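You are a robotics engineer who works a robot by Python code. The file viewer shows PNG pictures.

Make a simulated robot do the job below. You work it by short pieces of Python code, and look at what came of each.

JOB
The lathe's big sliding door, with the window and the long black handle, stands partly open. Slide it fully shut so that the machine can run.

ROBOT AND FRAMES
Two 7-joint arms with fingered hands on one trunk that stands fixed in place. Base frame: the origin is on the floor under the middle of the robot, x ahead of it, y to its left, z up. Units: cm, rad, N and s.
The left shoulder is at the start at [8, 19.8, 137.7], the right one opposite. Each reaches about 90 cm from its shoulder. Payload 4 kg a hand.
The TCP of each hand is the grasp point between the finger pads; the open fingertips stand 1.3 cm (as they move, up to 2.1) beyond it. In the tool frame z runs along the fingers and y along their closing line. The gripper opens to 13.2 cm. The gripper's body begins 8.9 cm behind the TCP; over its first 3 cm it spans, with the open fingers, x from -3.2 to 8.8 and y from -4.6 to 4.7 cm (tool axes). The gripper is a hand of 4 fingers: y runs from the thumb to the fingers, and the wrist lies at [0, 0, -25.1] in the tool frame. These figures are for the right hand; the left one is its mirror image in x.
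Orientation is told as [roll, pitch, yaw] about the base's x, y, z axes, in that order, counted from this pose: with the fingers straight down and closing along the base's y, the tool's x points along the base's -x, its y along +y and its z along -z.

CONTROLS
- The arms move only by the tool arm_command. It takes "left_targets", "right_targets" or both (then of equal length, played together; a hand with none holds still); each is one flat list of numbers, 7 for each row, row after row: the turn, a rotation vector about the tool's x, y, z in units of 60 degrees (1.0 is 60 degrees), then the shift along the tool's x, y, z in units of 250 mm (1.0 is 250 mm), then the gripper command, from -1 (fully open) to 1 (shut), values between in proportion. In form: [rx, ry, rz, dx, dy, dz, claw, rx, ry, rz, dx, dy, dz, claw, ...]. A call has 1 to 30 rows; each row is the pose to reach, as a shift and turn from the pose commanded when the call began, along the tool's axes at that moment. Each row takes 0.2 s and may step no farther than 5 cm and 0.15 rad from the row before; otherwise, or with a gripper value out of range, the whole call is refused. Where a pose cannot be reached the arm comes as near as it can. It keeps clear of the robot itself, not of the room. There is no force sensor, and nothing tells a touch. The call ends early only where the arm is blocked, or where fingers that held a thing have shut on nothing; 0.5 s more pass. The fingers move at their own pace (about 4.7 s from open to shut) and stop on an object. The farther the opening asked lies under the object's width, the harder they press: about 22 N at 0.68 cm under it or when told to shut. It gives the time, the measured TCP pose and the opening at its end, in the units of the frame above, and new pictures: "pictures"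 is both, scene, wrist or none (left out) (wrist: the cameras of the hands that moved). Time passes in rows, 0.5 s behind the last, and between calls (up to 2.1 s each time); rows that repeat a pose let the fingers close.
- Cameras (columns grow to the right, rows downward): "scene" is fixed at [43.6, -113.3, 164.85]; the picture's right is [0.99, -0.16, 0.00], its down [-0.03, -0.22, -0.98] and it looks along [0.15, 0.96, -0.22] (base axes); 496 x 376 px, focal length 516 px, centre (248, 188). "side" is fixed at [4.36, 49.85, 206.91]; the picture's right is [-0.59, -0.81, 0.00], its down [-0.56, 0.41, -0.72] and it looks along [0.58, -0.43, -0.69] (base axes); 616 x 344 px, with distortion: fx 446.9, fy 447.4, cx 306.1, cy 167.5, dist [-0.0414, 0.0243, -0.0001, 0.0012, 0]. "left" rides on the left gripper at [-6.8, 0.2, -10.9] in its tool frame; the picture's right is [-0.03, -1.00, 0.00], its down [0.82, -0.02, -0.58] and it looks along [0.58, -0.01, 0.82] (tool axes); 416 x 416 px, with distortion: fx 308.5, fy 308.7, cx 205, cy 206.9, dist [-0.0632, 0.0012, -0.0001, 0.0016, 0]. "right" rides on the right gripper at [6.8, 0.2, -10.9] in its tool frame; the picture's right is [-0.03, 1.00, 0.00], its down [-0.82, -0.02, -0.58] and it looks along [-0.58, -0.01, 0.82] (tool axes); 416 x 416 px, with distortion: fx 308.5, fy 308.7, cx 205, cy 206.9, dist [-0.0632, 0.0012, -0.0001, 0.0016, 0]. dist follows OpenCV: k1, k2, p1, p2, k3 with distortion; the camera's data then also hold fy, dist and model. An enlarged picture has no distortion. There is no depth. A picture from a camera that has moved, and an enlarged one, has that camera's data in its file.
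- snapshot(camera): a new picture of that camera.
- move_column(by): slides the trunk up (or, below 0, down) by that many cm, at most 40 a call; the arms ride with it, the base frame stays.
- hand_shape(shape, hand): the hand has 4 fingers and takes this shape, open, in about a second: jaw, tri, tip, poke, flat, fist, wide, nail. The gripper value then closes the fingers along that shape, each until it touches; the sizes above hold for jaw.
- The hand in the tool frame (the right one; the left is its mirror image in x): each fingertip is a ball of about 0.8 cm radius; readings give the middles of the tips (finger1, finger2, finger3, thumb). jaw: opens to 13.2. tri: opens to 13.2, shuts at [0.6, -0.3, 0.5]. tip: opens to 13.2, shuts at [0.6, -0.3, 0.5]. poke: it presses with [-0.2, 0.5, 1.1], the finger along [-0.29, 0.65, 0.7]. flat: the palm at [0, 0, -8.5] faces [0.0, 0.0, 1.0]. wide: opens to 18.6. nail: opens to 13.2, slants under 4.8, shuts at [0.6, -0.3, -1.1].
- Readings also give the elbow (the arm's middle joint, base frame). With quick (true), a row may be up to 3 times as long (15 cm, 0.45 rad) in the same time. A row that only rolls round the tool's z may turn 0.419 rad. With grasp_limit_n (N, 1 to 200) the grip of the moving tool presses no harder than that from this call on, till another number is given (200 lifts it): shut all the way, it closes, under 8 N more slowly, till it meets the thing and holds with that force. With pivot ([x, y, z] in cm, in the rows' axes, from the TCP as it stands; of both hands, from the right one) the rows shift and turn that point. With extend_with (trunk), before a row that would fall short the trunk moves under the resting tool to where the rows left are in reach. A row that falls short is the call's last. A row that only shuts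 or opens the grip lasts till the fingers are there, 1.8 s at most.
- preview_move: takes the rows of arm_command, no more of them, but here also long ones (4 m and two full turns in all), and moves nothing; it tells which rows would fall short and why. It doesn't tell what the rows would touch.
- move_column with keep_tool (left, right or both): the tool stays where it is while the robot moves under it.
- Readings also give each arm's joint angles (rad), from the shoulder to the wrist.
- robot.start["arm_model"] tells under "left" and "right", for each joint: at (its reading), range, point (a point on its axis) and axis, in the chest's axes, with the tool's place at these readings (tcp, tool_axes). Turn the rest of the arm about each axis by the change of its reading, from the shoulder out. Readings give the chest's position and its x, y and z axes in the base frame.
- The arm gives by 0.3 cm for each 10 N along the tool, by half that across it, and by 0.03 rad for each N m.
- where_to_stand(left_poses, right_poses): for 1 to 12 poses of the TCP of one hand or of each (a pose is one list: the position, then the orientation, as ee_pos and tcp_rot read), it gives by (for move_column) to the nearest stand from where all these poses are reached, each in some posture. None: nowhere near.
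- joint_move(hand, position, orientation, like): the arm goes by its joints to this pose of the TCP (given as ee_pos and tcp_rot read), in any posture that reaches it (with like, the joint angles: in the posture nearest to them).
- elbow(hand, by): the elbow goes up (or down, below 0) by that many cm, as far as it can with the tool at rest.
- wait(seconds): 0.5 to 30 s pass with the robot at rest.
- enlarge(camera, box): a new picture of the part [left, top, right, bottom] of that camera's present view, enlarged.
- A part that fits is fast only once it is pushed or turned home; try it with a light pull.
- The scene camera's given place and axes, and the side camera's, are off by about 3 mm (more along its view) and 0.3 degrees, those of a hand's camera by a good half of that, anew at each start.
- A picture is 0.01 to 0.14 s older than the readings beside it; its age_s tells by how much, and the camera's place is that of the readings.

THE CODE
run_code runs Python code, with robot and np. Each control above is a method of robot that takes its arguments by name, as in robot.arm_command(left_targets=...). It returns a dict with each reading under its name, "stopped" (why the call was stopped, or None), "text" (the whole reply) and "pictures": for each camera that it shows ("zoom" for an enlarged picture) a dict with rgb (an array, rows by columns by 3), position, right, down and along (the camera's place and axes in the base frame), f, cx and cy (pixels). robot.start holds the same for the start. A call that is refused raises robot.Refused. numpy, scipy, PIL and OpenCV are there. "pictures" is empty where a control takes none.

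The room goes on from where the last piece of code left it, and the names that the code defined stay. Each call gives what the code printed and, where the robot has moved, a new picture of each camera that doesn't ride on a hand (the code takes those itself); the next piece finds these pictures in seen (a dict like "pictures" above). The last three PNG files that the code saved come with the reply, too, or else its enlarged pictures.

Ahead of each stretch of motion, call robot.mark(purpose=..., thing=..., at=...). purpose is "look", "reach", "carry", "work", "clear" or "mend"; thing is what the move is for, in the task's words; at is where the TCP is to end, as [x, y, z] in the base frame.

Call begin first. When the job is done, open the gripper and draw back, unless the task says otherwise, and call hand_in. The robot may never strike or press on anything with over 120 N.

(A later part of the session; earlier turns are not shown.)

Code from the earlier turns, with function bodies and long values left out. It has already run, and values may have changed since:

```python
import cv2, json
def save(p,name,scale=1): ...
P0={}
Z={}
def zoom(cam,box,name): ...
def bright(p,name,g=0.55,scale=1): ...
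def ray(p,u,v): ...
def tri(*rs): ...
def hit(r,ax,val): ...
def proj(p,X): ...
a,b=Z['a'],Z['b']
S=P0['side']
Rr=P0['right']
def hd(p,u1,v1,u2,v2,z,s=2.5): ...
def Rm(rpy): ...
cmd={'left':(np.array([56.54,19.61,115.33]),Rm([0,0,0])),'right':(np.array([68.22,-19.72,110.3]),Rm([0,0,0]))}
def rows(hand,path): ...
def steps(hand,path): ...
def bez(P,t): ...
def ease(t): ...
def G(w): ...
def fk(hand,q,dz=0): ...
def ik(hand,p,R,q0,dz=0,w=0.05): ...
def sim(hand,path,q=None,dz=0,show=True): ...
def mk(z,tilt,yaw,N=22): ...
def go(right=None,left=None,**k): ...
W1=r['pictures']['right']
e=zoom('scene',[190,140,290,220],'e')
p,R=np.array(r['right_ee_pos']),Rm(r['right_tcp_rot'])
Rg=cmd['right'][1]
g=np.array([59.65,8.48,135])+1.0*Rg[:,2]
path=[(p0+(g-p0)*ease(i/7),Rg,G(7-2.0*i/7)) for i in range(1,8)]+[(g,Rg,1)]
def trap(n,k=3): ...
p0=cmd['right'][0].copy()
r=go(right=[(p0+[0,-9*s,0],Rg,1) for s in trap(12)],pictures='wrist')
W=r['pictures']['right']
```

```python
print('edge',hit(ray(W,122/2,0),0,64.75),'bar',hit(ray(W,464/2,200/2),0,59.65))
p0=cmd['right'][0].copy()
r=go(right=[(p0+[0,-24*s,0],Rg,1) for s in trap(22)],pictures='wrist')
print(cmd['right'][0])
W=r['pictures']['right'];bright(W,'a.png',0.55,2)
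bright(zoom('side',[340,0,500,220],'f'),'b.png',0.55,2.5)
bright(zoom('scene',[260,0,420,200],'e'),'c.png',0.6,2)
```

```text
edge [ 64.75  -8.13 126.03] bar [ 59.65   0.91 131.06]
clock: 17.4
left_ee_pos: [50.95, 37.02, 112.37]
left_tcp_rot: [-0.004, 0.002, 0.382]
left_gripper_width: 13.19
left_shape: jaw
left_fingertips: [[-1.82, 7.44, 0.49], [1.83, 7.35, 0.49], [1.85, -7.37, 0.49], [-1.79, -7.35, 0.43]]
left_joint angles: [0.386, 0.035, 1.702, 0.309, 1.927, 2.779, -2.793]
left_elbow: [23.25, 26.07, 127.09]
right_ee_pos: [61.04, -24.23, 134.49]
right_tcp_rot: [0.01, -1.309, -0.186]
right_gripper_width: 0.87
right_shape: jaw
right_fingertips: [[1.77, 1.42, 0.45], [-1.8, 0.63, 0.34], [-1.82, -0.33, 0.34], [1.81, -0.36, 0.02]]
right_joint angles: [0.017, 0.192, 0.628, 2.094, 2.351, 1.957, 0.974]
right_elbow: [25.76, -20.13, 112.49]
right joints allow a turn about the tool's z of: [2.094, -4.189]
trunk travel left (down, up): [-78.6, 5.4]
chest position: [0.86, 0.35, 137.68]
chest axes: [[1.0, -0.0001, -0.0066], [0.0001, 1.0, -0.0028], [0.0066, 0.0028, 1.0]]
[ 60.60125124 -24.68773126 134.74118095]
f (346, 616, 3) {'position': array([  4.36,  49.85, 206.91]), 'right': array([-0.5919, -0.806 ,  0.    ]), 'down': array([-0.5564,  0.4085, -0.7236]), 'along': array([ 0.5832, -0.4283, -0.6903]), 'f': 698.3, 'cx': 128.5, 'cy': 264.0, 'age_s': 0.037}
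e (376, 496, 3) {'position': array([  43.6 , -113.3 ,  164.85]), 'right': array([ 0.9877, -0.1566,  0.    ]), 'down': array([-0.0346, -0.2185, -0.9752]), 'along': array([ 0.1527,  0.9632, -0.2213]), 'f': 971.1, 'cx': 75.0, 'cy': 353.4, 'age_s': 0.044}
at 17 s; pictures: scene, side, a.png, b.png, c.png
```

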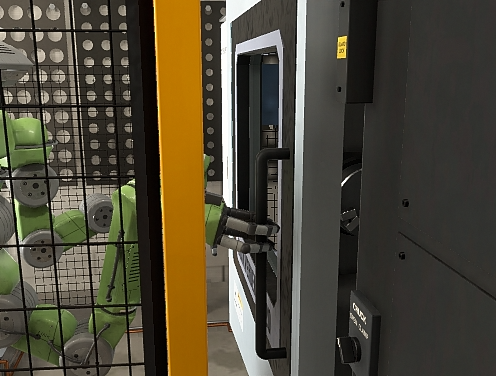

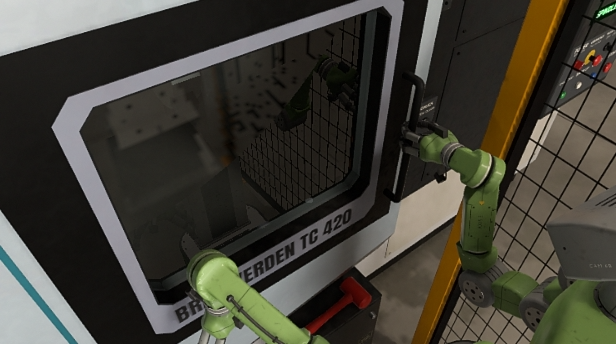

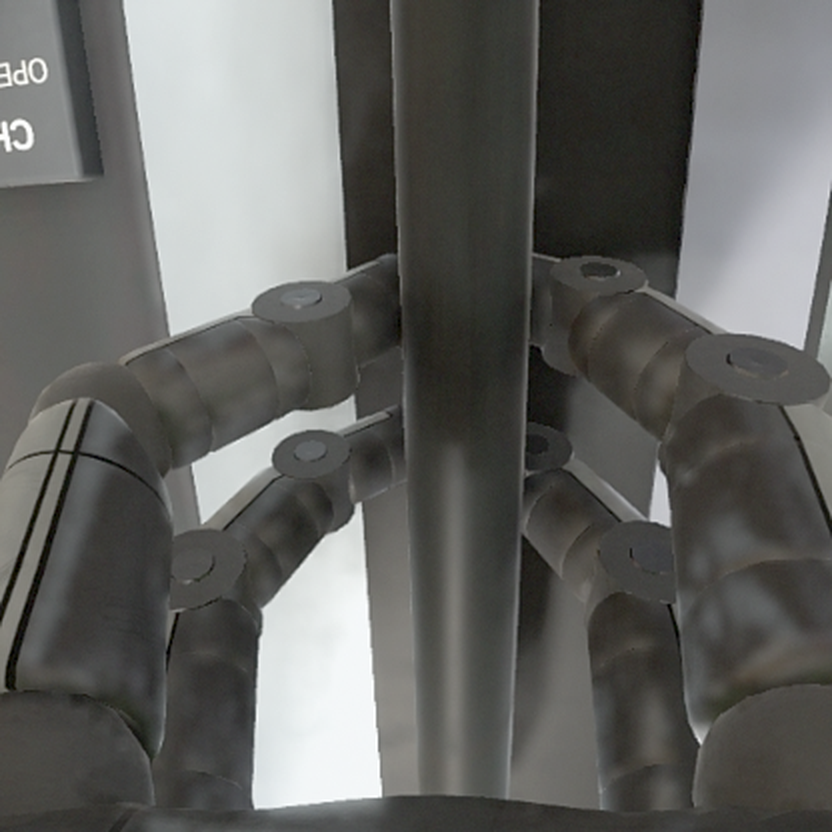

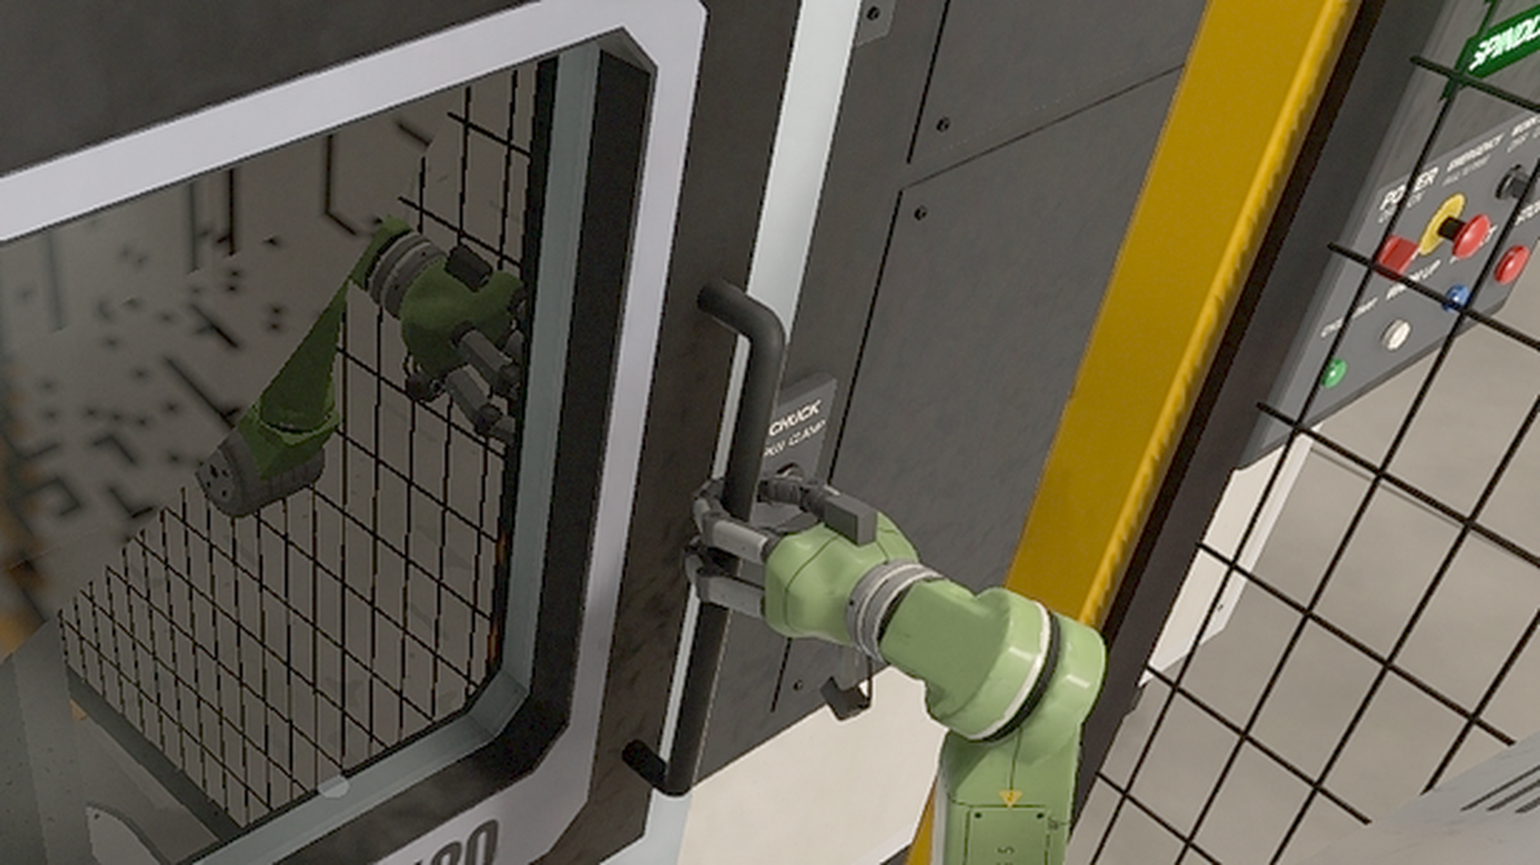

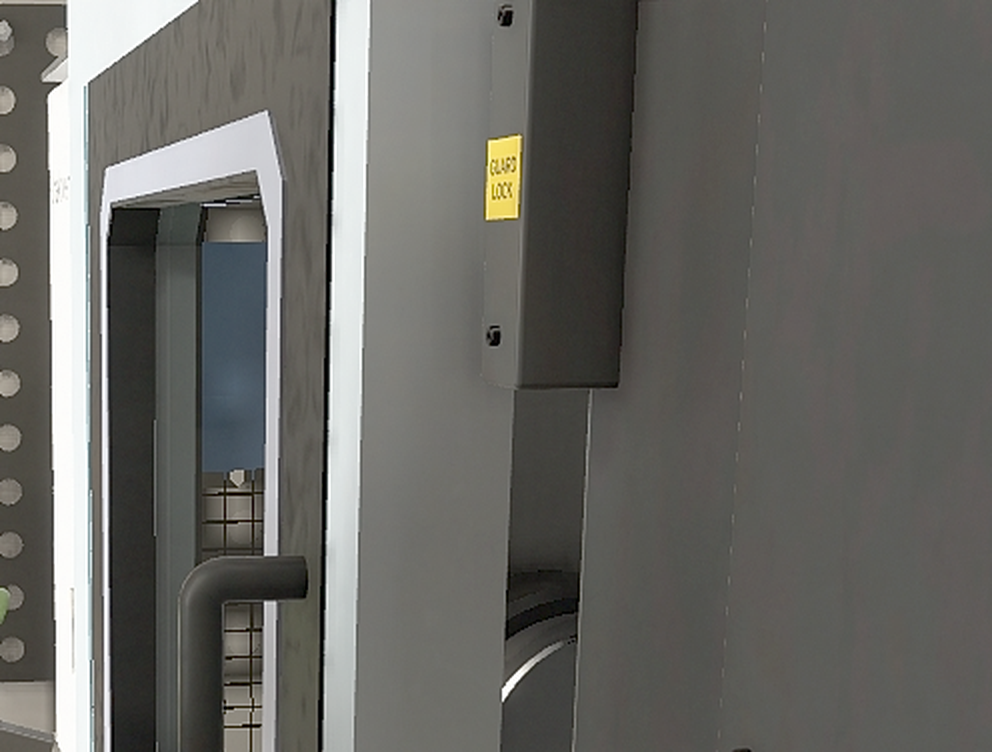

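```python
def door_edge(W):
    im=np.asarray(W['rgb']).astype(float).mean(2);out=[]
    for v in range(100,140,4):
        d=np.diff(im[v,30:150]);k=int(np.argmax(d));w=np.clip(d[max(k-2,0):k+3],0,None);u=30.5+max(k-2,0)+(w*np.arange(len(w))).sum()/w.sum()
        out.append(hit(ray(W,u,v),0,64.75)[1])
    return round(float(np.median(out)),2)
def door_side():
    p=robot.snapshot(camera='side')['pictures']['side'];im=np.asarray(p['rgb']).astype(np.float32).mean(2)
    ys=np.arange(36,56,0.02);prof=0
    for z in np.arange(140,160,1.):
        uv=np.array([proj(p,[64.75,y,z]) for y in ys],np.float32)
        prof=prof+cv2.remap(im,uv[None,:,0],uv[None,:,1],cv2.INTER_LINEAR)[0]
    from scipy.ndimage import gaussian_filter1d
    d=gaussian_filter1d(prof,6,order=1)
    return round(ys[np.argmin(d)],2),round(ys[np.argmax(d)],2)
print('before',door_edge(W),door_side())
p0=cmd['right'][0].copy()
robot.mark(purpose='work',thing="the lathe's sliding door",at=[60.6,-29.5,134.7])
r=go(right=[(p0+[0,-4.8*np.sin(np.pi/2*i/12),0],Rg,1) for i in range(1,13)],pictures='wrist')
print(cmd['right'][0])
W=r['pictures']['right'];print('after',door_edge(W),door_side());bright(W,'a.png',0.55,2)
bright(zoom('side',[380,0,616,220],'f'),'b.png',0.55,2.5)
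bright(zoom('scene',[260,0,420,200],'e'),'c.png',0.6,2)
```

```text
before -31.91 (np.float64(49.88), np.float64(46.8))
clock: 19.9
left_ee_pos: [50.88, 37.38, 111.88]
left_tcp_rot: [-0.006, 0.009, 0.382]
left_gripper_width: 13.19
left_shape: jaw
left_fingertips: [[-1.82, 7.44, 0.49], [1.83, 7.35, 0.49], [1.85, -7.37, 0.49], [-1.79, -7.35, 0.43]]
left_joint angles: [0.38, 0.03, 1.703, 0.309, 1.923, 2.78, -2.789]
left_elbow: [23.18, 25.85, 127.25]
right_ee_pos: [61.13, -27.82, 134.56]
right_tcp_rot: [0.012, -1.306, -0.181]
right_gripper_width: 0.81
right_shape: jaw
right_fingertips: [[1.78, 1.55, 0.54], [-1.76, 0.66, 0.39], [-1.76, -0.26, 0.23], [1.85, -0.26, -0.1]]
right_joint angles: [0.18, 0.209, 0.609, 2.091, 2.52, 1.944, 0.948]
right_elbow: [25.75, -22.63, 112.23]
right joints allow a turn about the tool's z of: [2.094, -4.014]
trunk travel left (down, up): [-78.6, 5.4]
chest position: [0.89, 1.04, 137.74]
chest axes: [[1.0, 0.001, -0.0069], [-0.0011, 1.0, -0.0075], [0.0069, 0.0075, 0.9999]]
[ 60.60125124 -29.48773126 134.74118095]
after -35.49 (np.float64(46.3), np.float64(43.22))
f (346, 616, 3) {'position': array([  4.36,  49.85, 206.91]), 'right': array([-0.5919, -0.806 ,  0.    ]), 'down': array([-0.5564,  0.4085, -0.7236]), 'along': array([ 0.5832, -0.4283, -0.6903]), 'f': 694.6, 'cx': 117.0, 'cy': 263.8, 'age_s': 0.035}
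e (376, 496, 3) {'position': array([  43.6 , -113.3 ,  164.85]), 'right': array([ 0.9877, -0.1566,  0.    ]), 'down': array([-0.0346, -0.2185, -0.9752]), 'along': array([ 0.1527,  0.9632, -0.2213]), 'f': 971.1, 'cx': 75.0, 'cy': 353.4, 'age_s': 0.042}
at 20 s; pictures: scene, side, a.png, b.png, c.png
```

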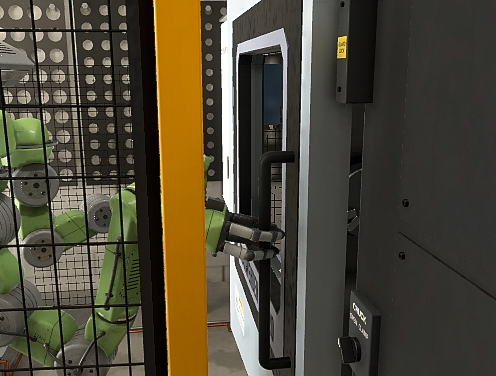

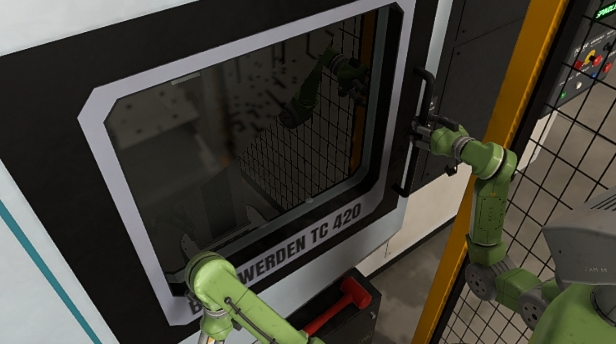

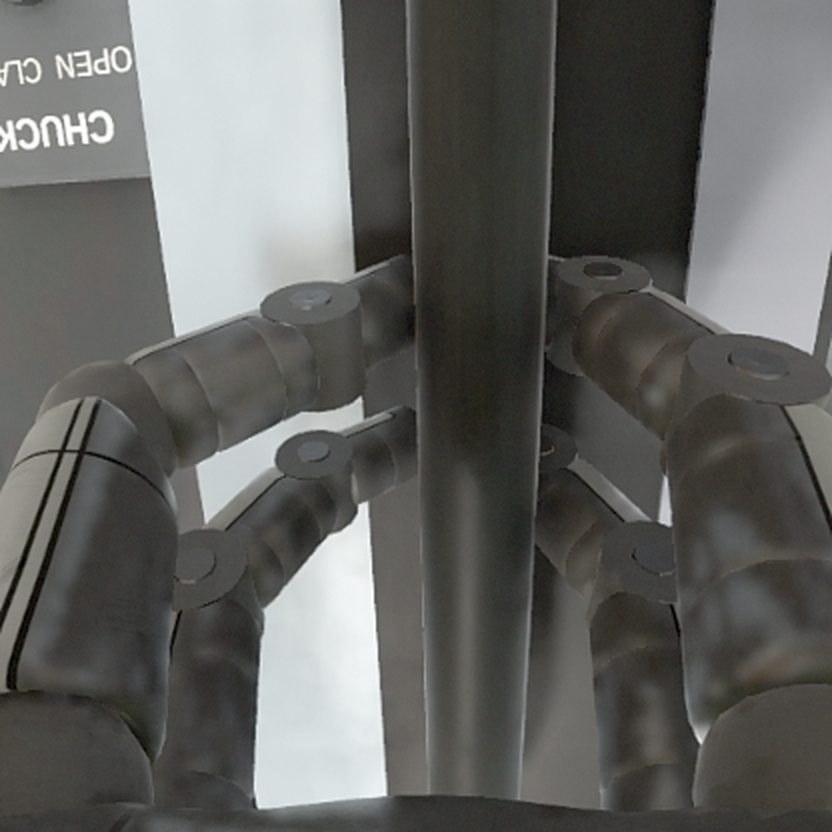

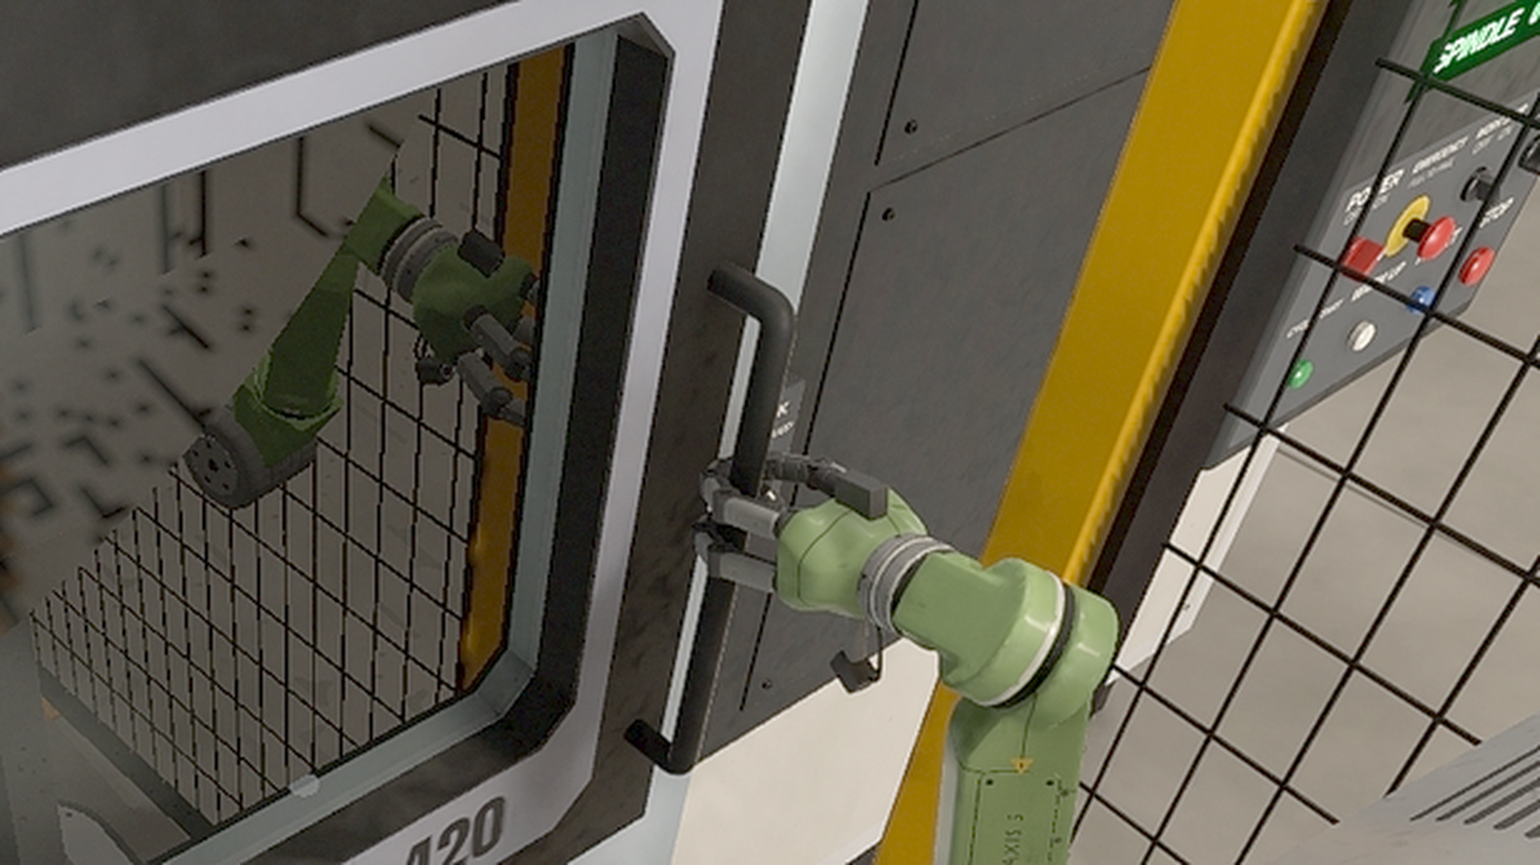

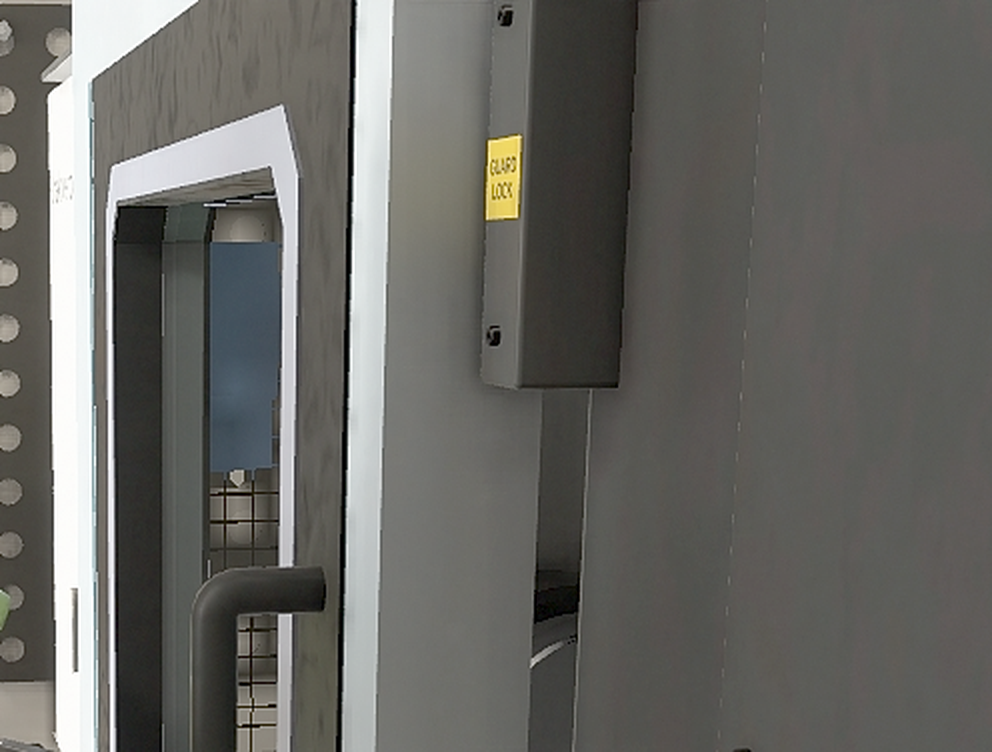

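```python
print(r['stopped'])
bright(zoom('side',[536,0,616,100],'g'),'a.png',0.6,2.5)
bright(zoom('scene',[290,30,390,125],'h'),'b.png',0.6,2.5)
S1=robot.snapshot(camera='side')['pictures']['side']
A=np.vstack([np.hstack([P0['side']['rgb'][0:50,400:480],S1['rgb'][0:50,400:480]]),np.hstack([P0['side']['rgb'][0:100,536:616],S1['rgb'][0:100,536:616]])])
bright({'rgb':A},'c.png',0.5,8)
```

```text
None
g (346, 616, 3) {'position': array([  4.36,  49.85, 206.91]), 'right': array([-0.5919, -0.806 ,  0.    ]), 'down': array([-0.5564,  0.4085, -0.7236]), 'along': array([ 0.5832, -0.4283, -0.6903]), 'f': 1522.2, 'cx': -477.4, 'cy': 578.1, 'age_s': 0.035}
h (376, 496, 3) {'position': array([  43.6 , -113.3 ,  164.85]), 'right': array([ 0.9877, -0.1566,  0.    ]), 'down': array([-0.0346, -0.2185, -0.9752]), 'along': array([ 0.1527,  0.9632, -0.2213]), 'f': 2044.4, 'cx': -116.1, 'cy': 625.3, 'age_s': 0.042}
at 20 s; pictures: a.png, b.png, c.png
```

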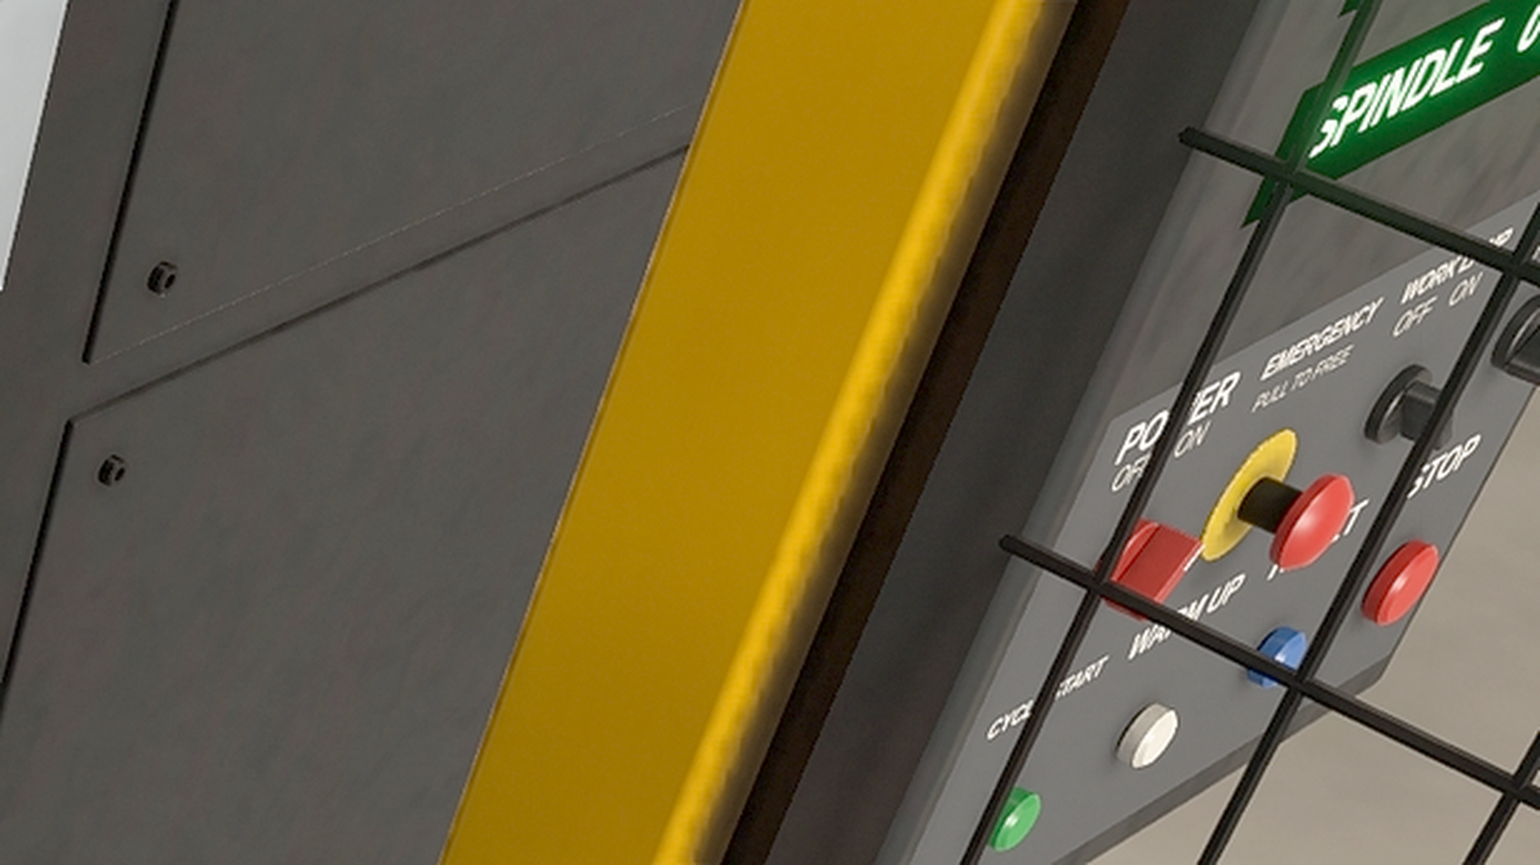

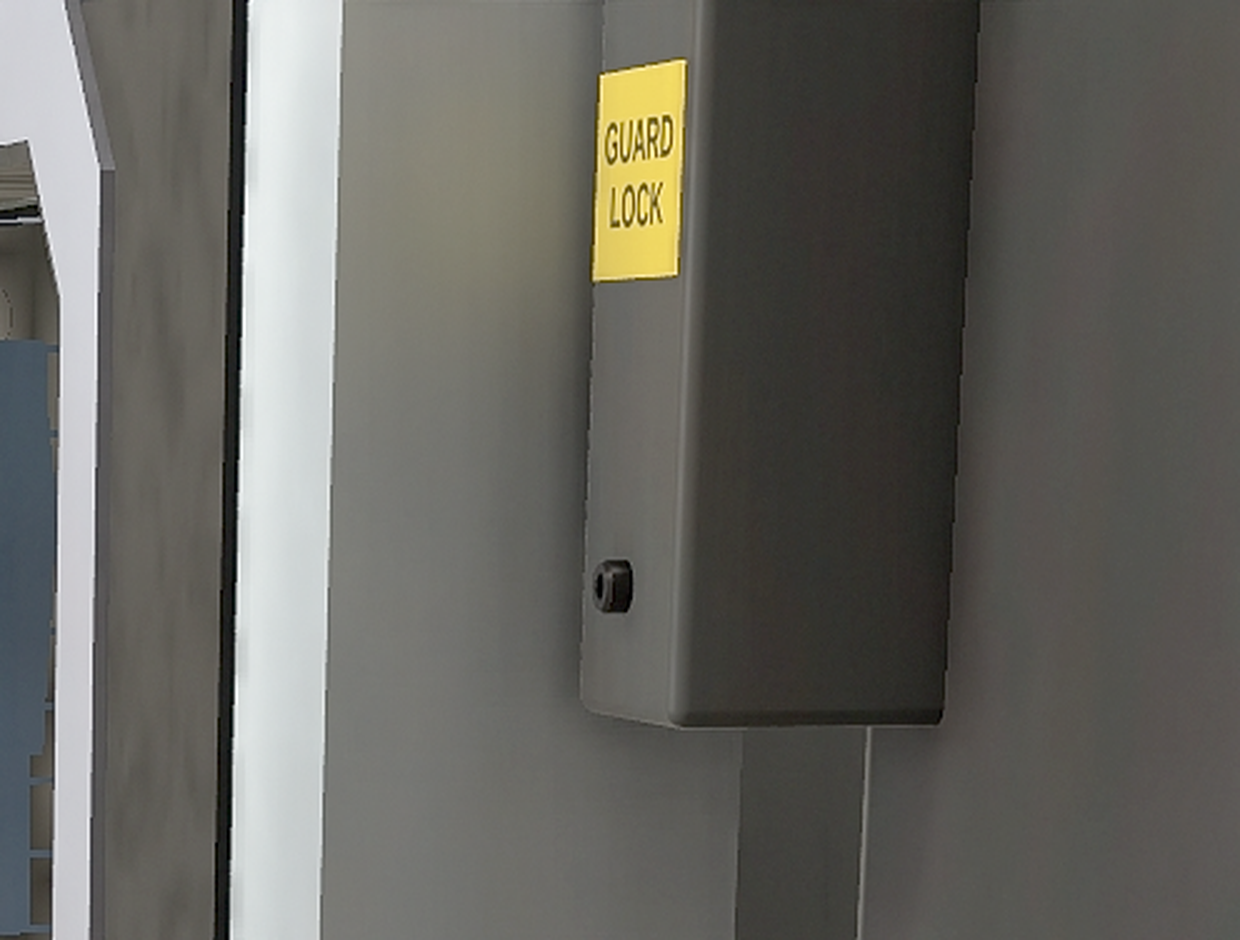

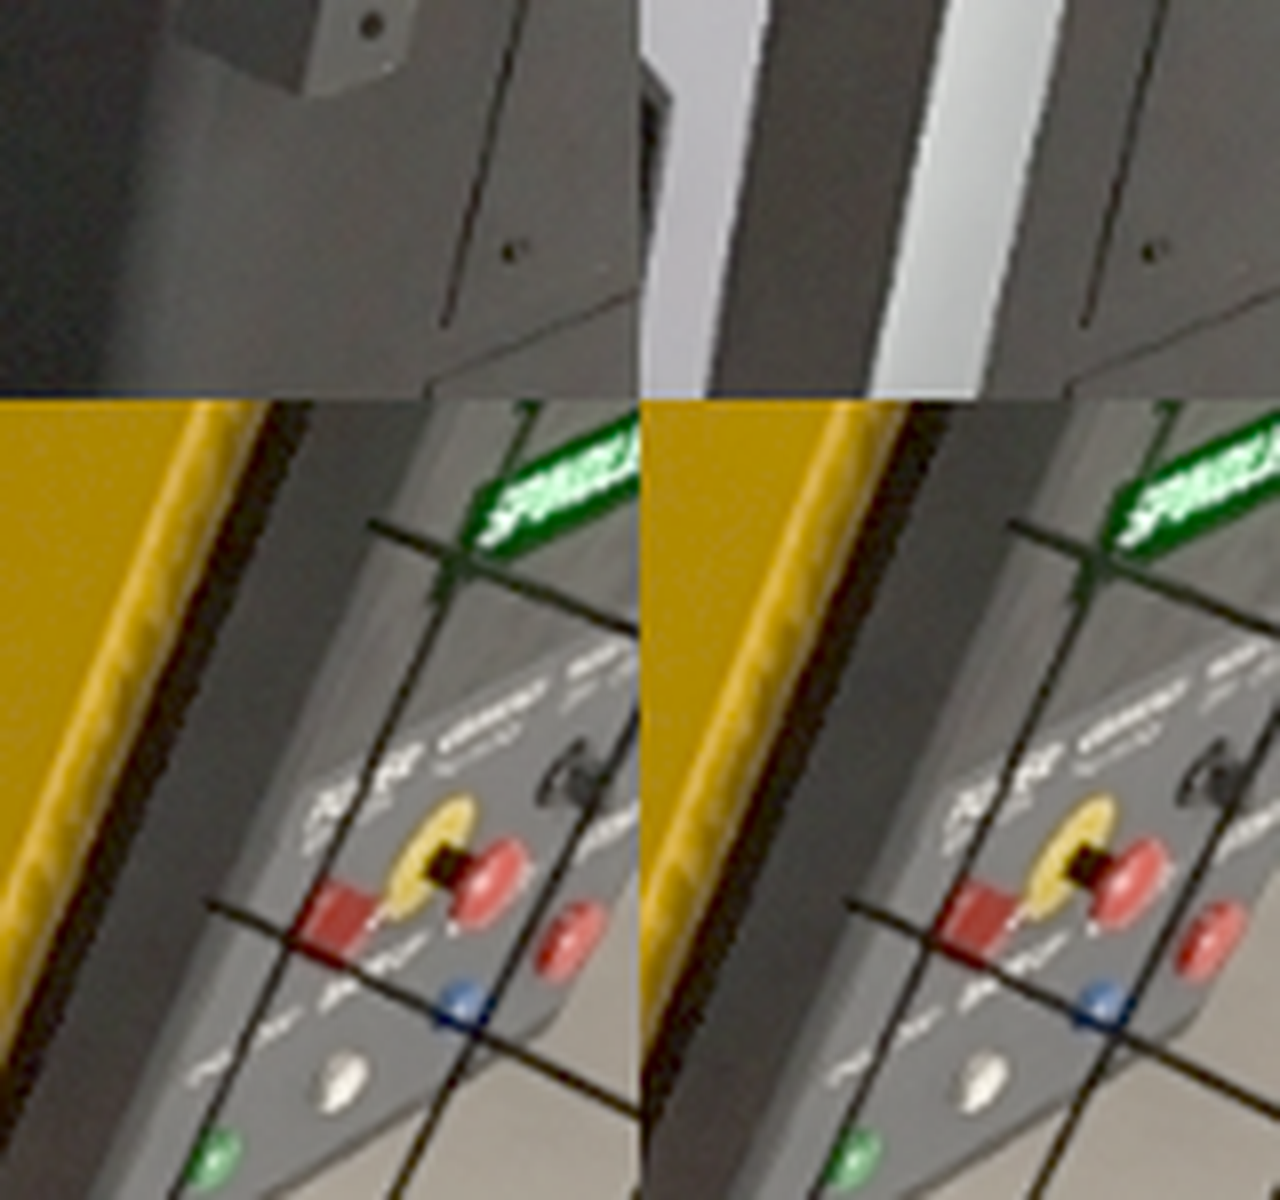

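```python
h=Z['h']
def vert(r1,r2):
    (o1,d1),(o2,d2)=r1,r2
    t=np.linalg.solve(np.c_[d1[:2],-d2[:2]],(o2-o1)[:2]);return (o1+t[0]*d1).round(2),round((o2+t[1]*d2)[2],2)
print('lock left front',vert(ray(S,437.1,11.5),ray(h,581/2.5,700/2.5)))
print('lock right front',vert(ray(S,450.4,7),ray(h,678/2.5,715/2.5)))
print('lock bolt',vert(ray(S,446.1,2.7),ray(h,605/2.5,587/2.5)))
print('door front edge',vert(ray(S,450.25,11.5),ray(h,327/2.5,700/2.5)))
print('door back edge',hit(ray(h,741/2.5,760/2.5),1,-36),'jamb',hit(ray(h,866/2.5,760/2.5),1,-38))
print('jamb side', [hit(ray(Rr,u/2.5,v/2.5),2,89.5) for u,v in[(155,373),(178,448)]])
bright(zoom('side',[0,60,260,344],'i'),'a.png',0.8,2.5)
bright(zoom('scene',[200,0,400,376],'j'),'b.png',0.6,2.5)
bright(zoom('side',[370,130,480,260],'k'),'c.png',0.6,2.5)
```

```text
lock left front (array([ 69.21, -37.05, 160.07]), np.float64(160.42))
lock right front (array([ 69.08, -41.78, 160.03]), np.float64(160.47))
lock bolt (array([ 68.77, -39.25, 161.86]), np.float64(162.2))
door front edge (array([ 65.28, -36.73, 161.6 ]), np.float64(160.43))
door back edge [ 72.2  -36.   159.41] jamb [ 73.46 -38.   159.53]
jamb side [array([ 75.46, -36.17,  89.5 ]), array([ 79.38, -36.17,  89.5 ])]
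i (346, 616, 3) {'position': array([  4.36,  49.85, 206.91]), 'right': array([-0.5919, -0.806 ,  0.    ]), 'down': array([-0.5564,  0.4085, -0.7236]), 'along': array([ 0.5832, -0.4283, -0.6903]), 'f': 536.2, 'cx': 385.0, 'cy': 130.9, 'age_s': 0.035}
j (376, 496, 3) {'position': array([  43.6 , -113.3 ,  164.85]), 'right': array([ 0.9877, -0.1566,  0.    ]), 'down': array([-0.0346, -0.2185, -0.9752]), 'along': array([ 0.1527,  0.9632, -0.2213]), 'f': 516.5, 'cx': 248.0, 'cy': 188.0, 'age_s': 0.042}
k (346, 616, 3) {'position': array([  4.36,  49.85, 206.91]), 'right': array([-0.5919, -0.806 ,  0.    ]), 'down': array([-0.5564,  0.4085, -0.7236]), 'along': array([ 0.5832, -0.4283, -0.6903]), 'f': 1186.0, 'cx': -9.0, 'cy': 99.8, 'age_s': 0.035}
at 20 s; pictures: a.png, b.png, c.png
```

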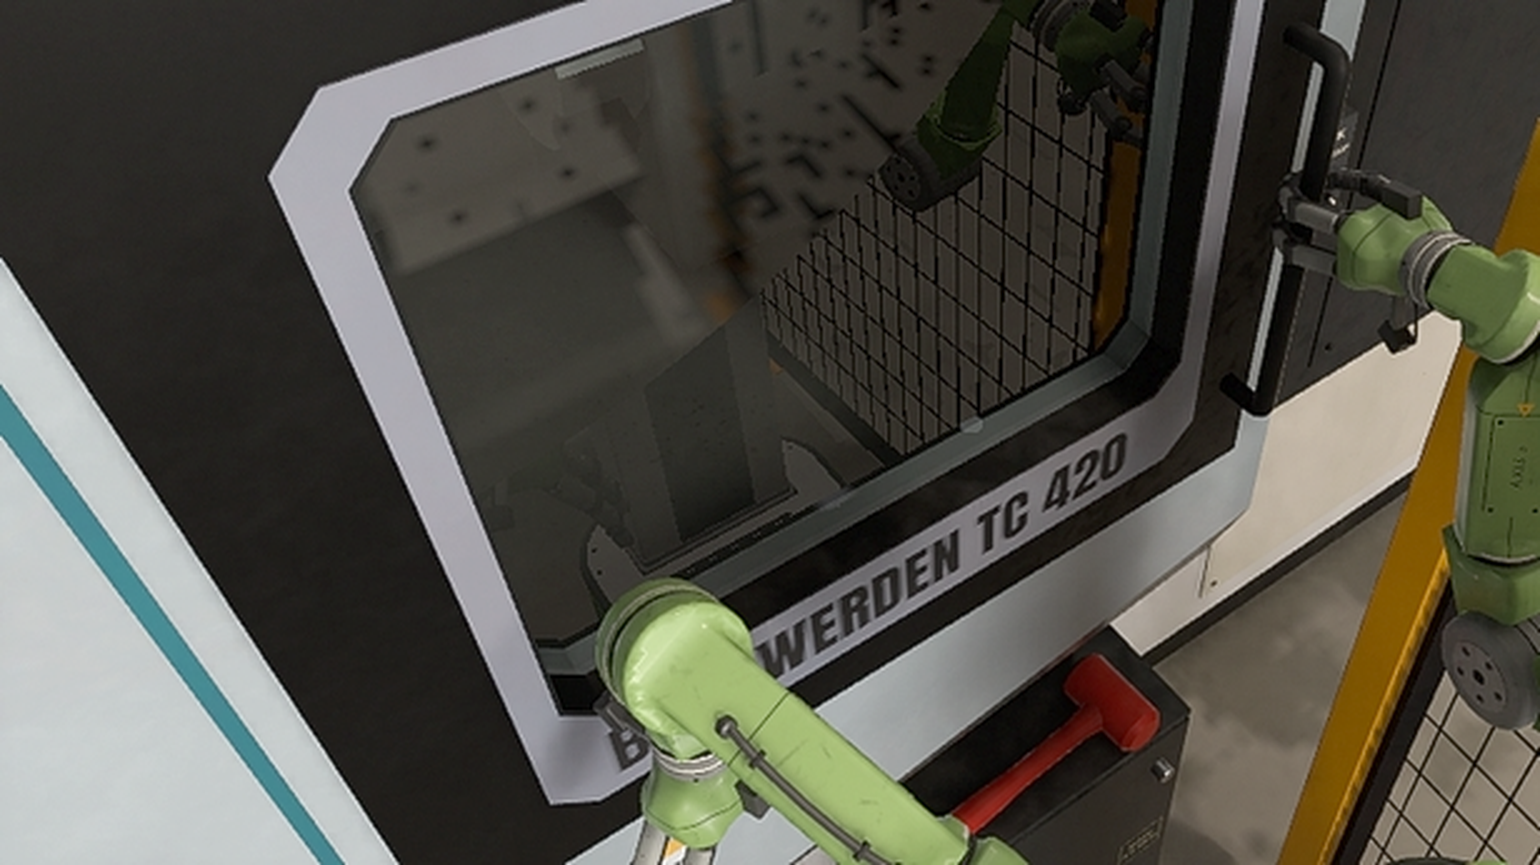

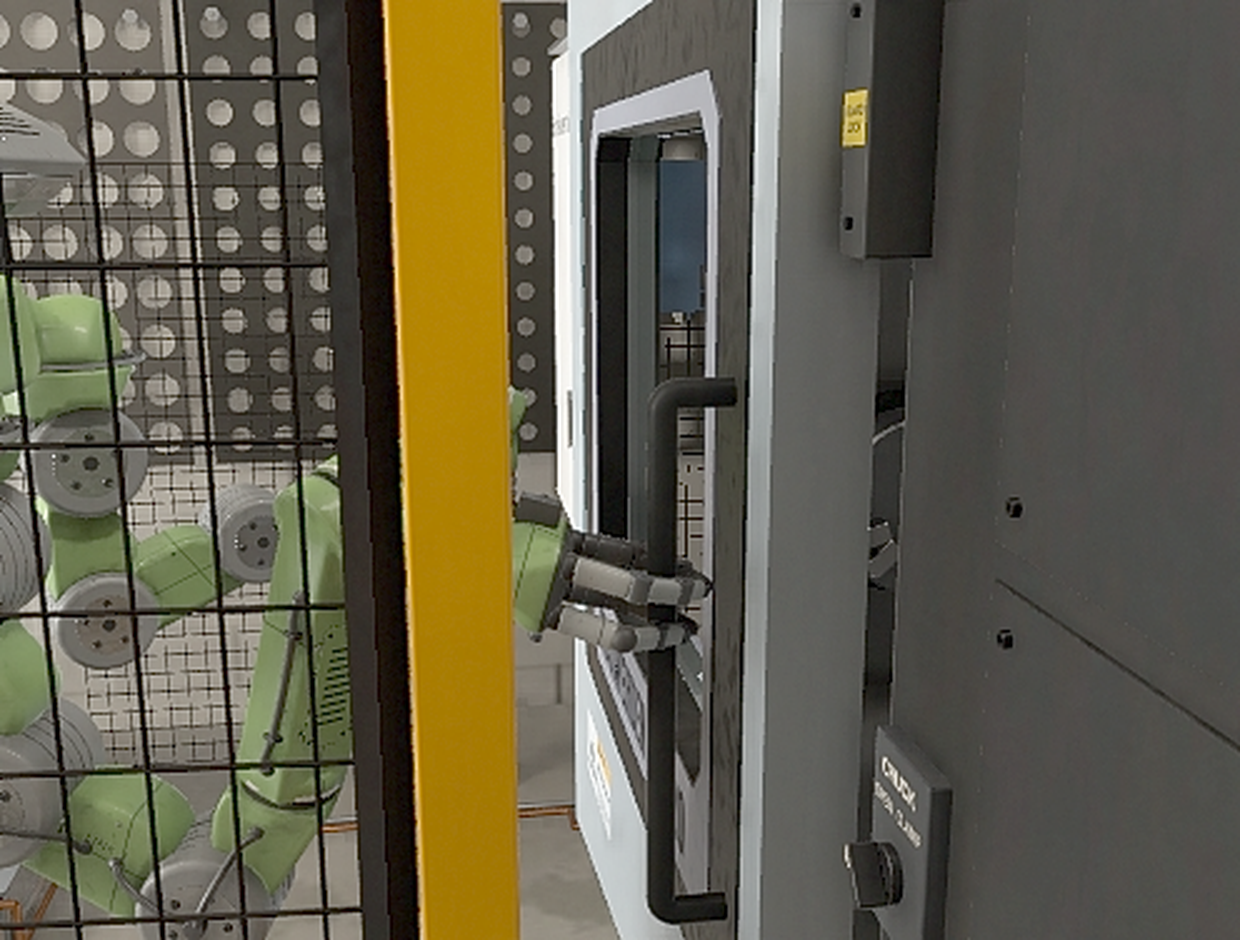

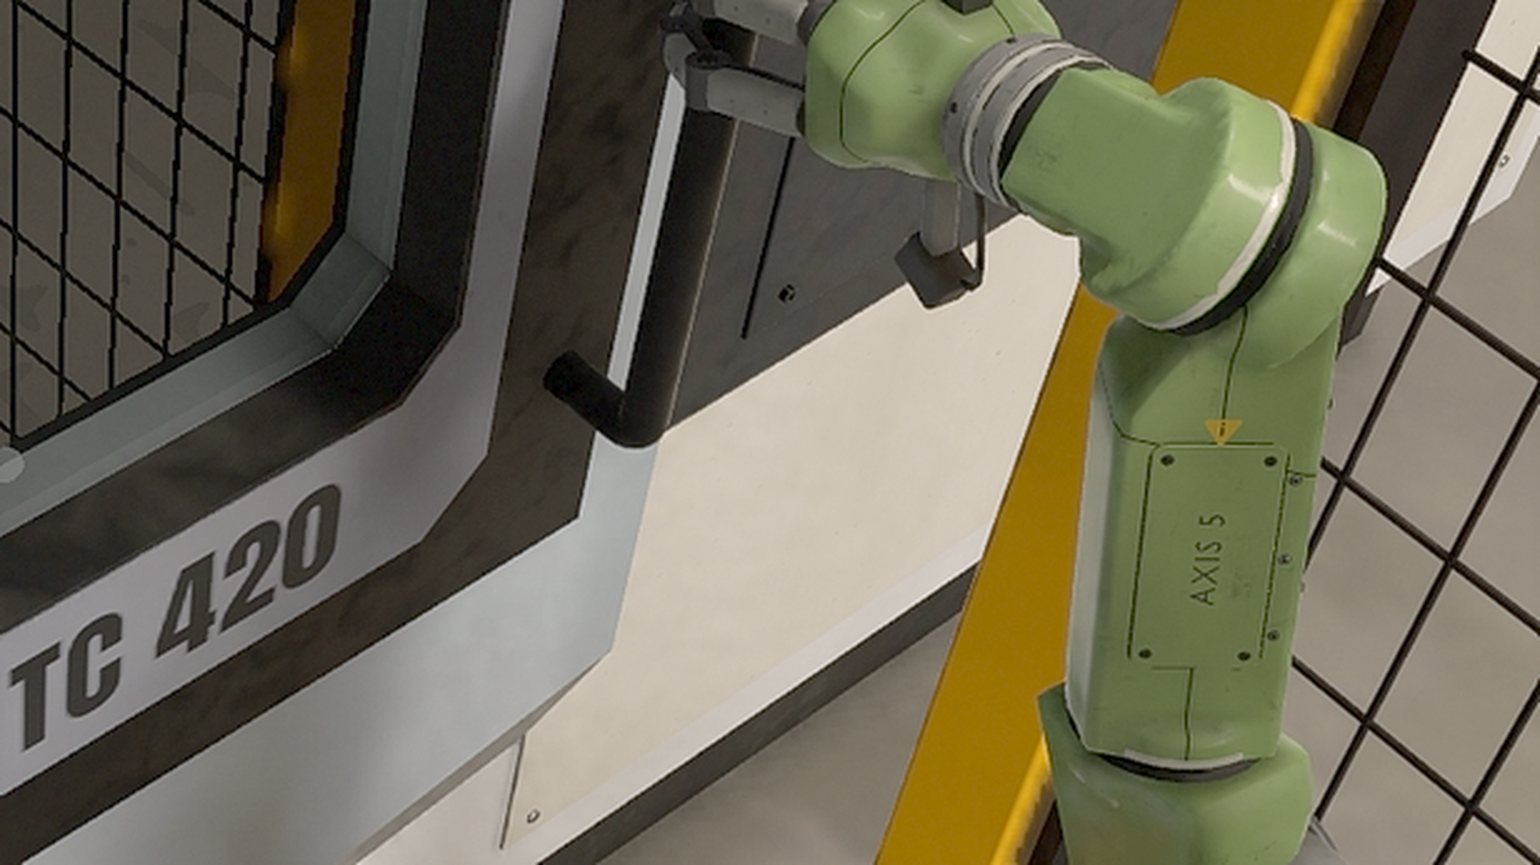

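```python
p0=cmd['right'][0].copy()
robot.mark(purpose='clear',thing="the sliding door's long black handle",at=[50.1,-25.3,137.6])
path=[(p0+[0,2.3*ease(i/7),0],Rg,G(1.0+0.65*i)) for i in range(1,8)]
path+=[(path[-1][0],Rg,G(7.5))]
r=go(right=path,pictures='wrist')
W=r['pictures']['right'];print('after',door_edge(W),door_side());bright(W,'a.png',0.55,2)
p1=cmd['right'][0].copy()
back=[(p1-11*ease(i/12)*Rg[:,2],Rg,G(min(13.2,7.5+0.55*i))) for i in range(1,13)]
print(robot.preview_move(right_targets=rows('right',back))['text'])
pe=back[-1][0];print(pe,[(pe+Rg@np.array([x,-8.2,z])).round(1) for x in(-3.5,3.5) for z in(1.3,-8)])
k=Z['g'];print('post corner',vert(ray(k,742/2.5,0),ray(Z['j'],503/2.5,100/2.5)))
```

```text
clock: 23.0
left_ee_pos: [50.74, 36.89, 112.41]
left_tcp_rot: [-0.002, -0.003, 0.381]
left_gripper_width: 13.19
left_shape: jaw
left_fingertips: [[-1.82, 7.44, 0.49], [1.83, 7.35, 0.49], [1.85, -7.37, 0.49], [-1.79, -7.35, 0.43]]
left_joint angles: [0.386, 0.047, 1.686, 0.309, 1.93, 2.773, -2.787]
left_elbow: [23.3, 26.22, 127.27]
right_ee_pos: [60.23, -27.18, 134.86]
right_tcp_rot: [-0.007, -1.309, -0.168]
right_gripper_width: 7.43
right_shape: jaw
right_fingertips: [[1.82, 4.6, 0.49], [-1.78, 4.46, 0.49], [-1.74, -4.52, 0.53], [1.84, -4.53, 0.56]]
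right_joint angles: [0.119, 0.195, 0.632, 2.096, 2.442, 1.97, 0.935]
right_elbow: [25.71, -21.87, 112.38]
right joints allow a turn about the tool's z of: [2.094, -4.014]
trunk travel left (down, up): [-78.6, 5.4]
chest position: [0.29, 0.14, 137.59]
chest axes: [[1.0, 0.0, -0.0023], [0.0, 1.0, -0.0003], [0.0023, 0.0003, 1.0]]
after -35.5 (np.float64(46.3), np.float64(43.22))
every row is in reach
right fingertips at the last pose, as now bent (base frame): [[50.6, -20.8, 135.8], [51.5, -21.1, 139.3], [50.0, -30.0, 139.3], [49.1, -29.8, 135.8]]
[ 50.13748757 -25.34268741 137.58819045] [array([ 50.8, -33.8, 140.6]), array([ 42. , -32.2, 143. ]), array([ 49.1, -33.5, 133.9]), array([ 40.2, -31.9, 136.3])]
post corner (array([ 48.78, -39.58, 169.51]), np.float64(168.97))
at 23 s; pictures: scene, side, a.png
```

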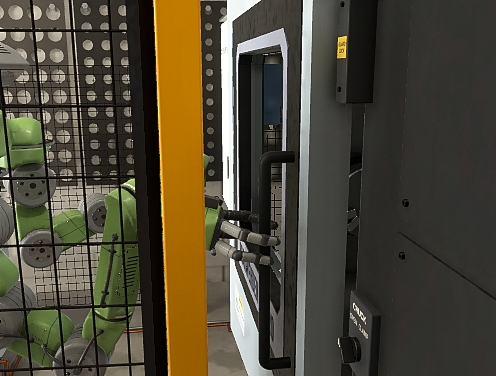

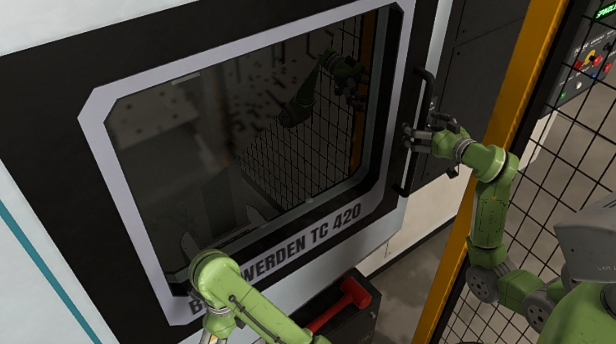

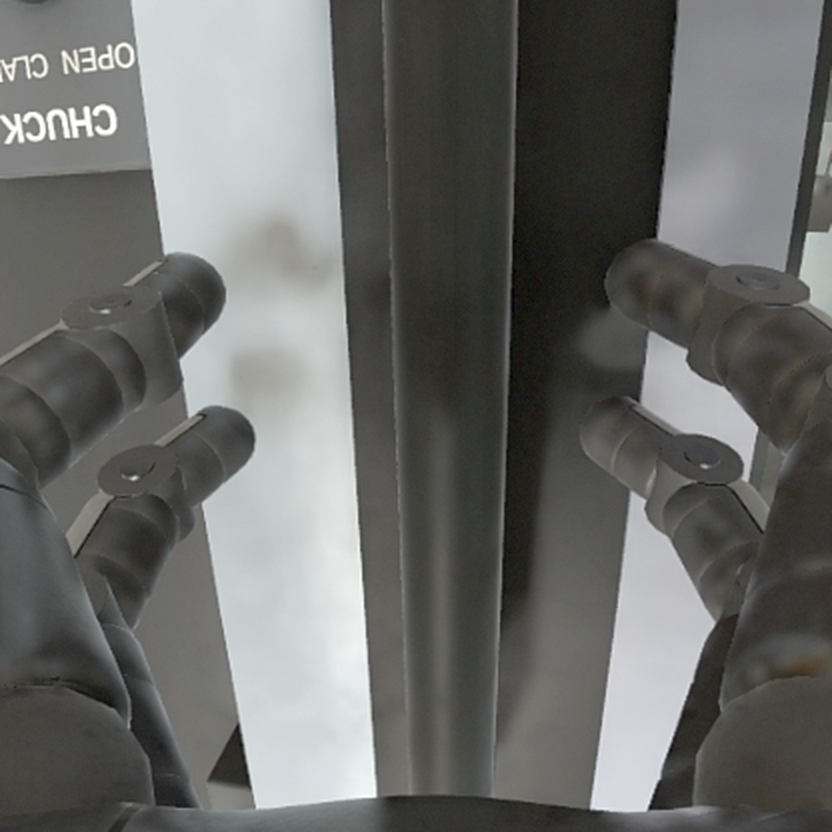

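```python
m=zoom('right',[70,340,146,416],'m');bright(m,'a.png',0.55,2)
print([hit(ray(W,208/2,783/2),0,x) for x in(72.5,73,73.5)],[hit(ray(W,243/2,718/2),2,z) for z in(160,160.5)])
n=zoom('side',[410,0,512,57],'n');bright(n,'b.png',0.55,2)
im=np.asarray(n['rgb']).astype(float).mean(2)
for v in (40,80,120):
    u=150.5+np.argmin(np.diff(im[v,150:330]));print(u,vert(ray(n,u,v),ray(h,327/2.5,700/2.5)))
im0=np.asarray(P0['side']['rgb']).astype(float).mean(2);im1=np.asarray(S1['rgb']).astype(float).mean(2)
for v in (2,5,8): print(v,im0[v,434:456].round(),im1[v,446:456].round())
```

```text
m (416, 416, 3) {'position': array([ 48.05, -25.03, 131.18]), 'right': array([0.1808, 0.9832, 0.0228]), 'down': array([-0.3455,  0.0417,  0.9375]), 'along': array([ 0.9209, -0.1774,  0.3472]), 'f': 1526.5, 'cx': 707.6, 'cy': -668.5, 'age_s': 0.044}
[array([ 72.5 , -43.39, 165.95]), array([ 73.  , -43.76, 166.67]), array([ 73.5 , -44.14, 167.38])] [array([ 72.75, -40.23, 160.  ]), array([ 73.17, -40.5 , 160.5 ])]
n (346, 616, 3) {'position': array([  4.36,  49.85, 206.91]), 'right': array([-0.5919, -0.806 ,  0.    ]), 'down': array([-0.5564,  0.4085, -0.7236]), 'along': array([ 0.5832, -0.4283, -0.6903]), 'f': 2654.1, 'cx': -618.9, 'cy': 1004.2, 'age_s': 0.033}
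249.5 (array([ 65.29, -36.7 , 162.89]), np.float64(160.43))
240.5 (array([ 65.29, -36.71, 161.28]), np.float64(160.43))
231.5 (array([ 65.28, -36.72, 159.63]), np.float64(160.43))
2 [14. 13. 15. 14. 14. 18. 39. 38. 37. 37. 38. 14.  5. 14. 36. 40. 40. 33.
 26. 27. 26. 28.] [149. 146. 145. 145. 146. 151.  66.  20.  25.  28.]
5 [14. 13. 15. 12. 15. 32. 40. 38. 36. 38. 37. 37. 37. 39. 41. 40. 38. 28.
 26. 28. 28. 27.] [146. 144. 142. 141. 147. 113.  37.  24.  27.  27.]
8 [14. 14. 14. 11. 25. 38. 37. 37. 37. 37. 38. 38. 38. 40. 57. 33. 24. 27.
 25. 28. 26. 28.] [145. 143. 141. 145. 138.  62.  21.  26.  27.  28.]
at 23 s; pictures: a.png, b.png
```

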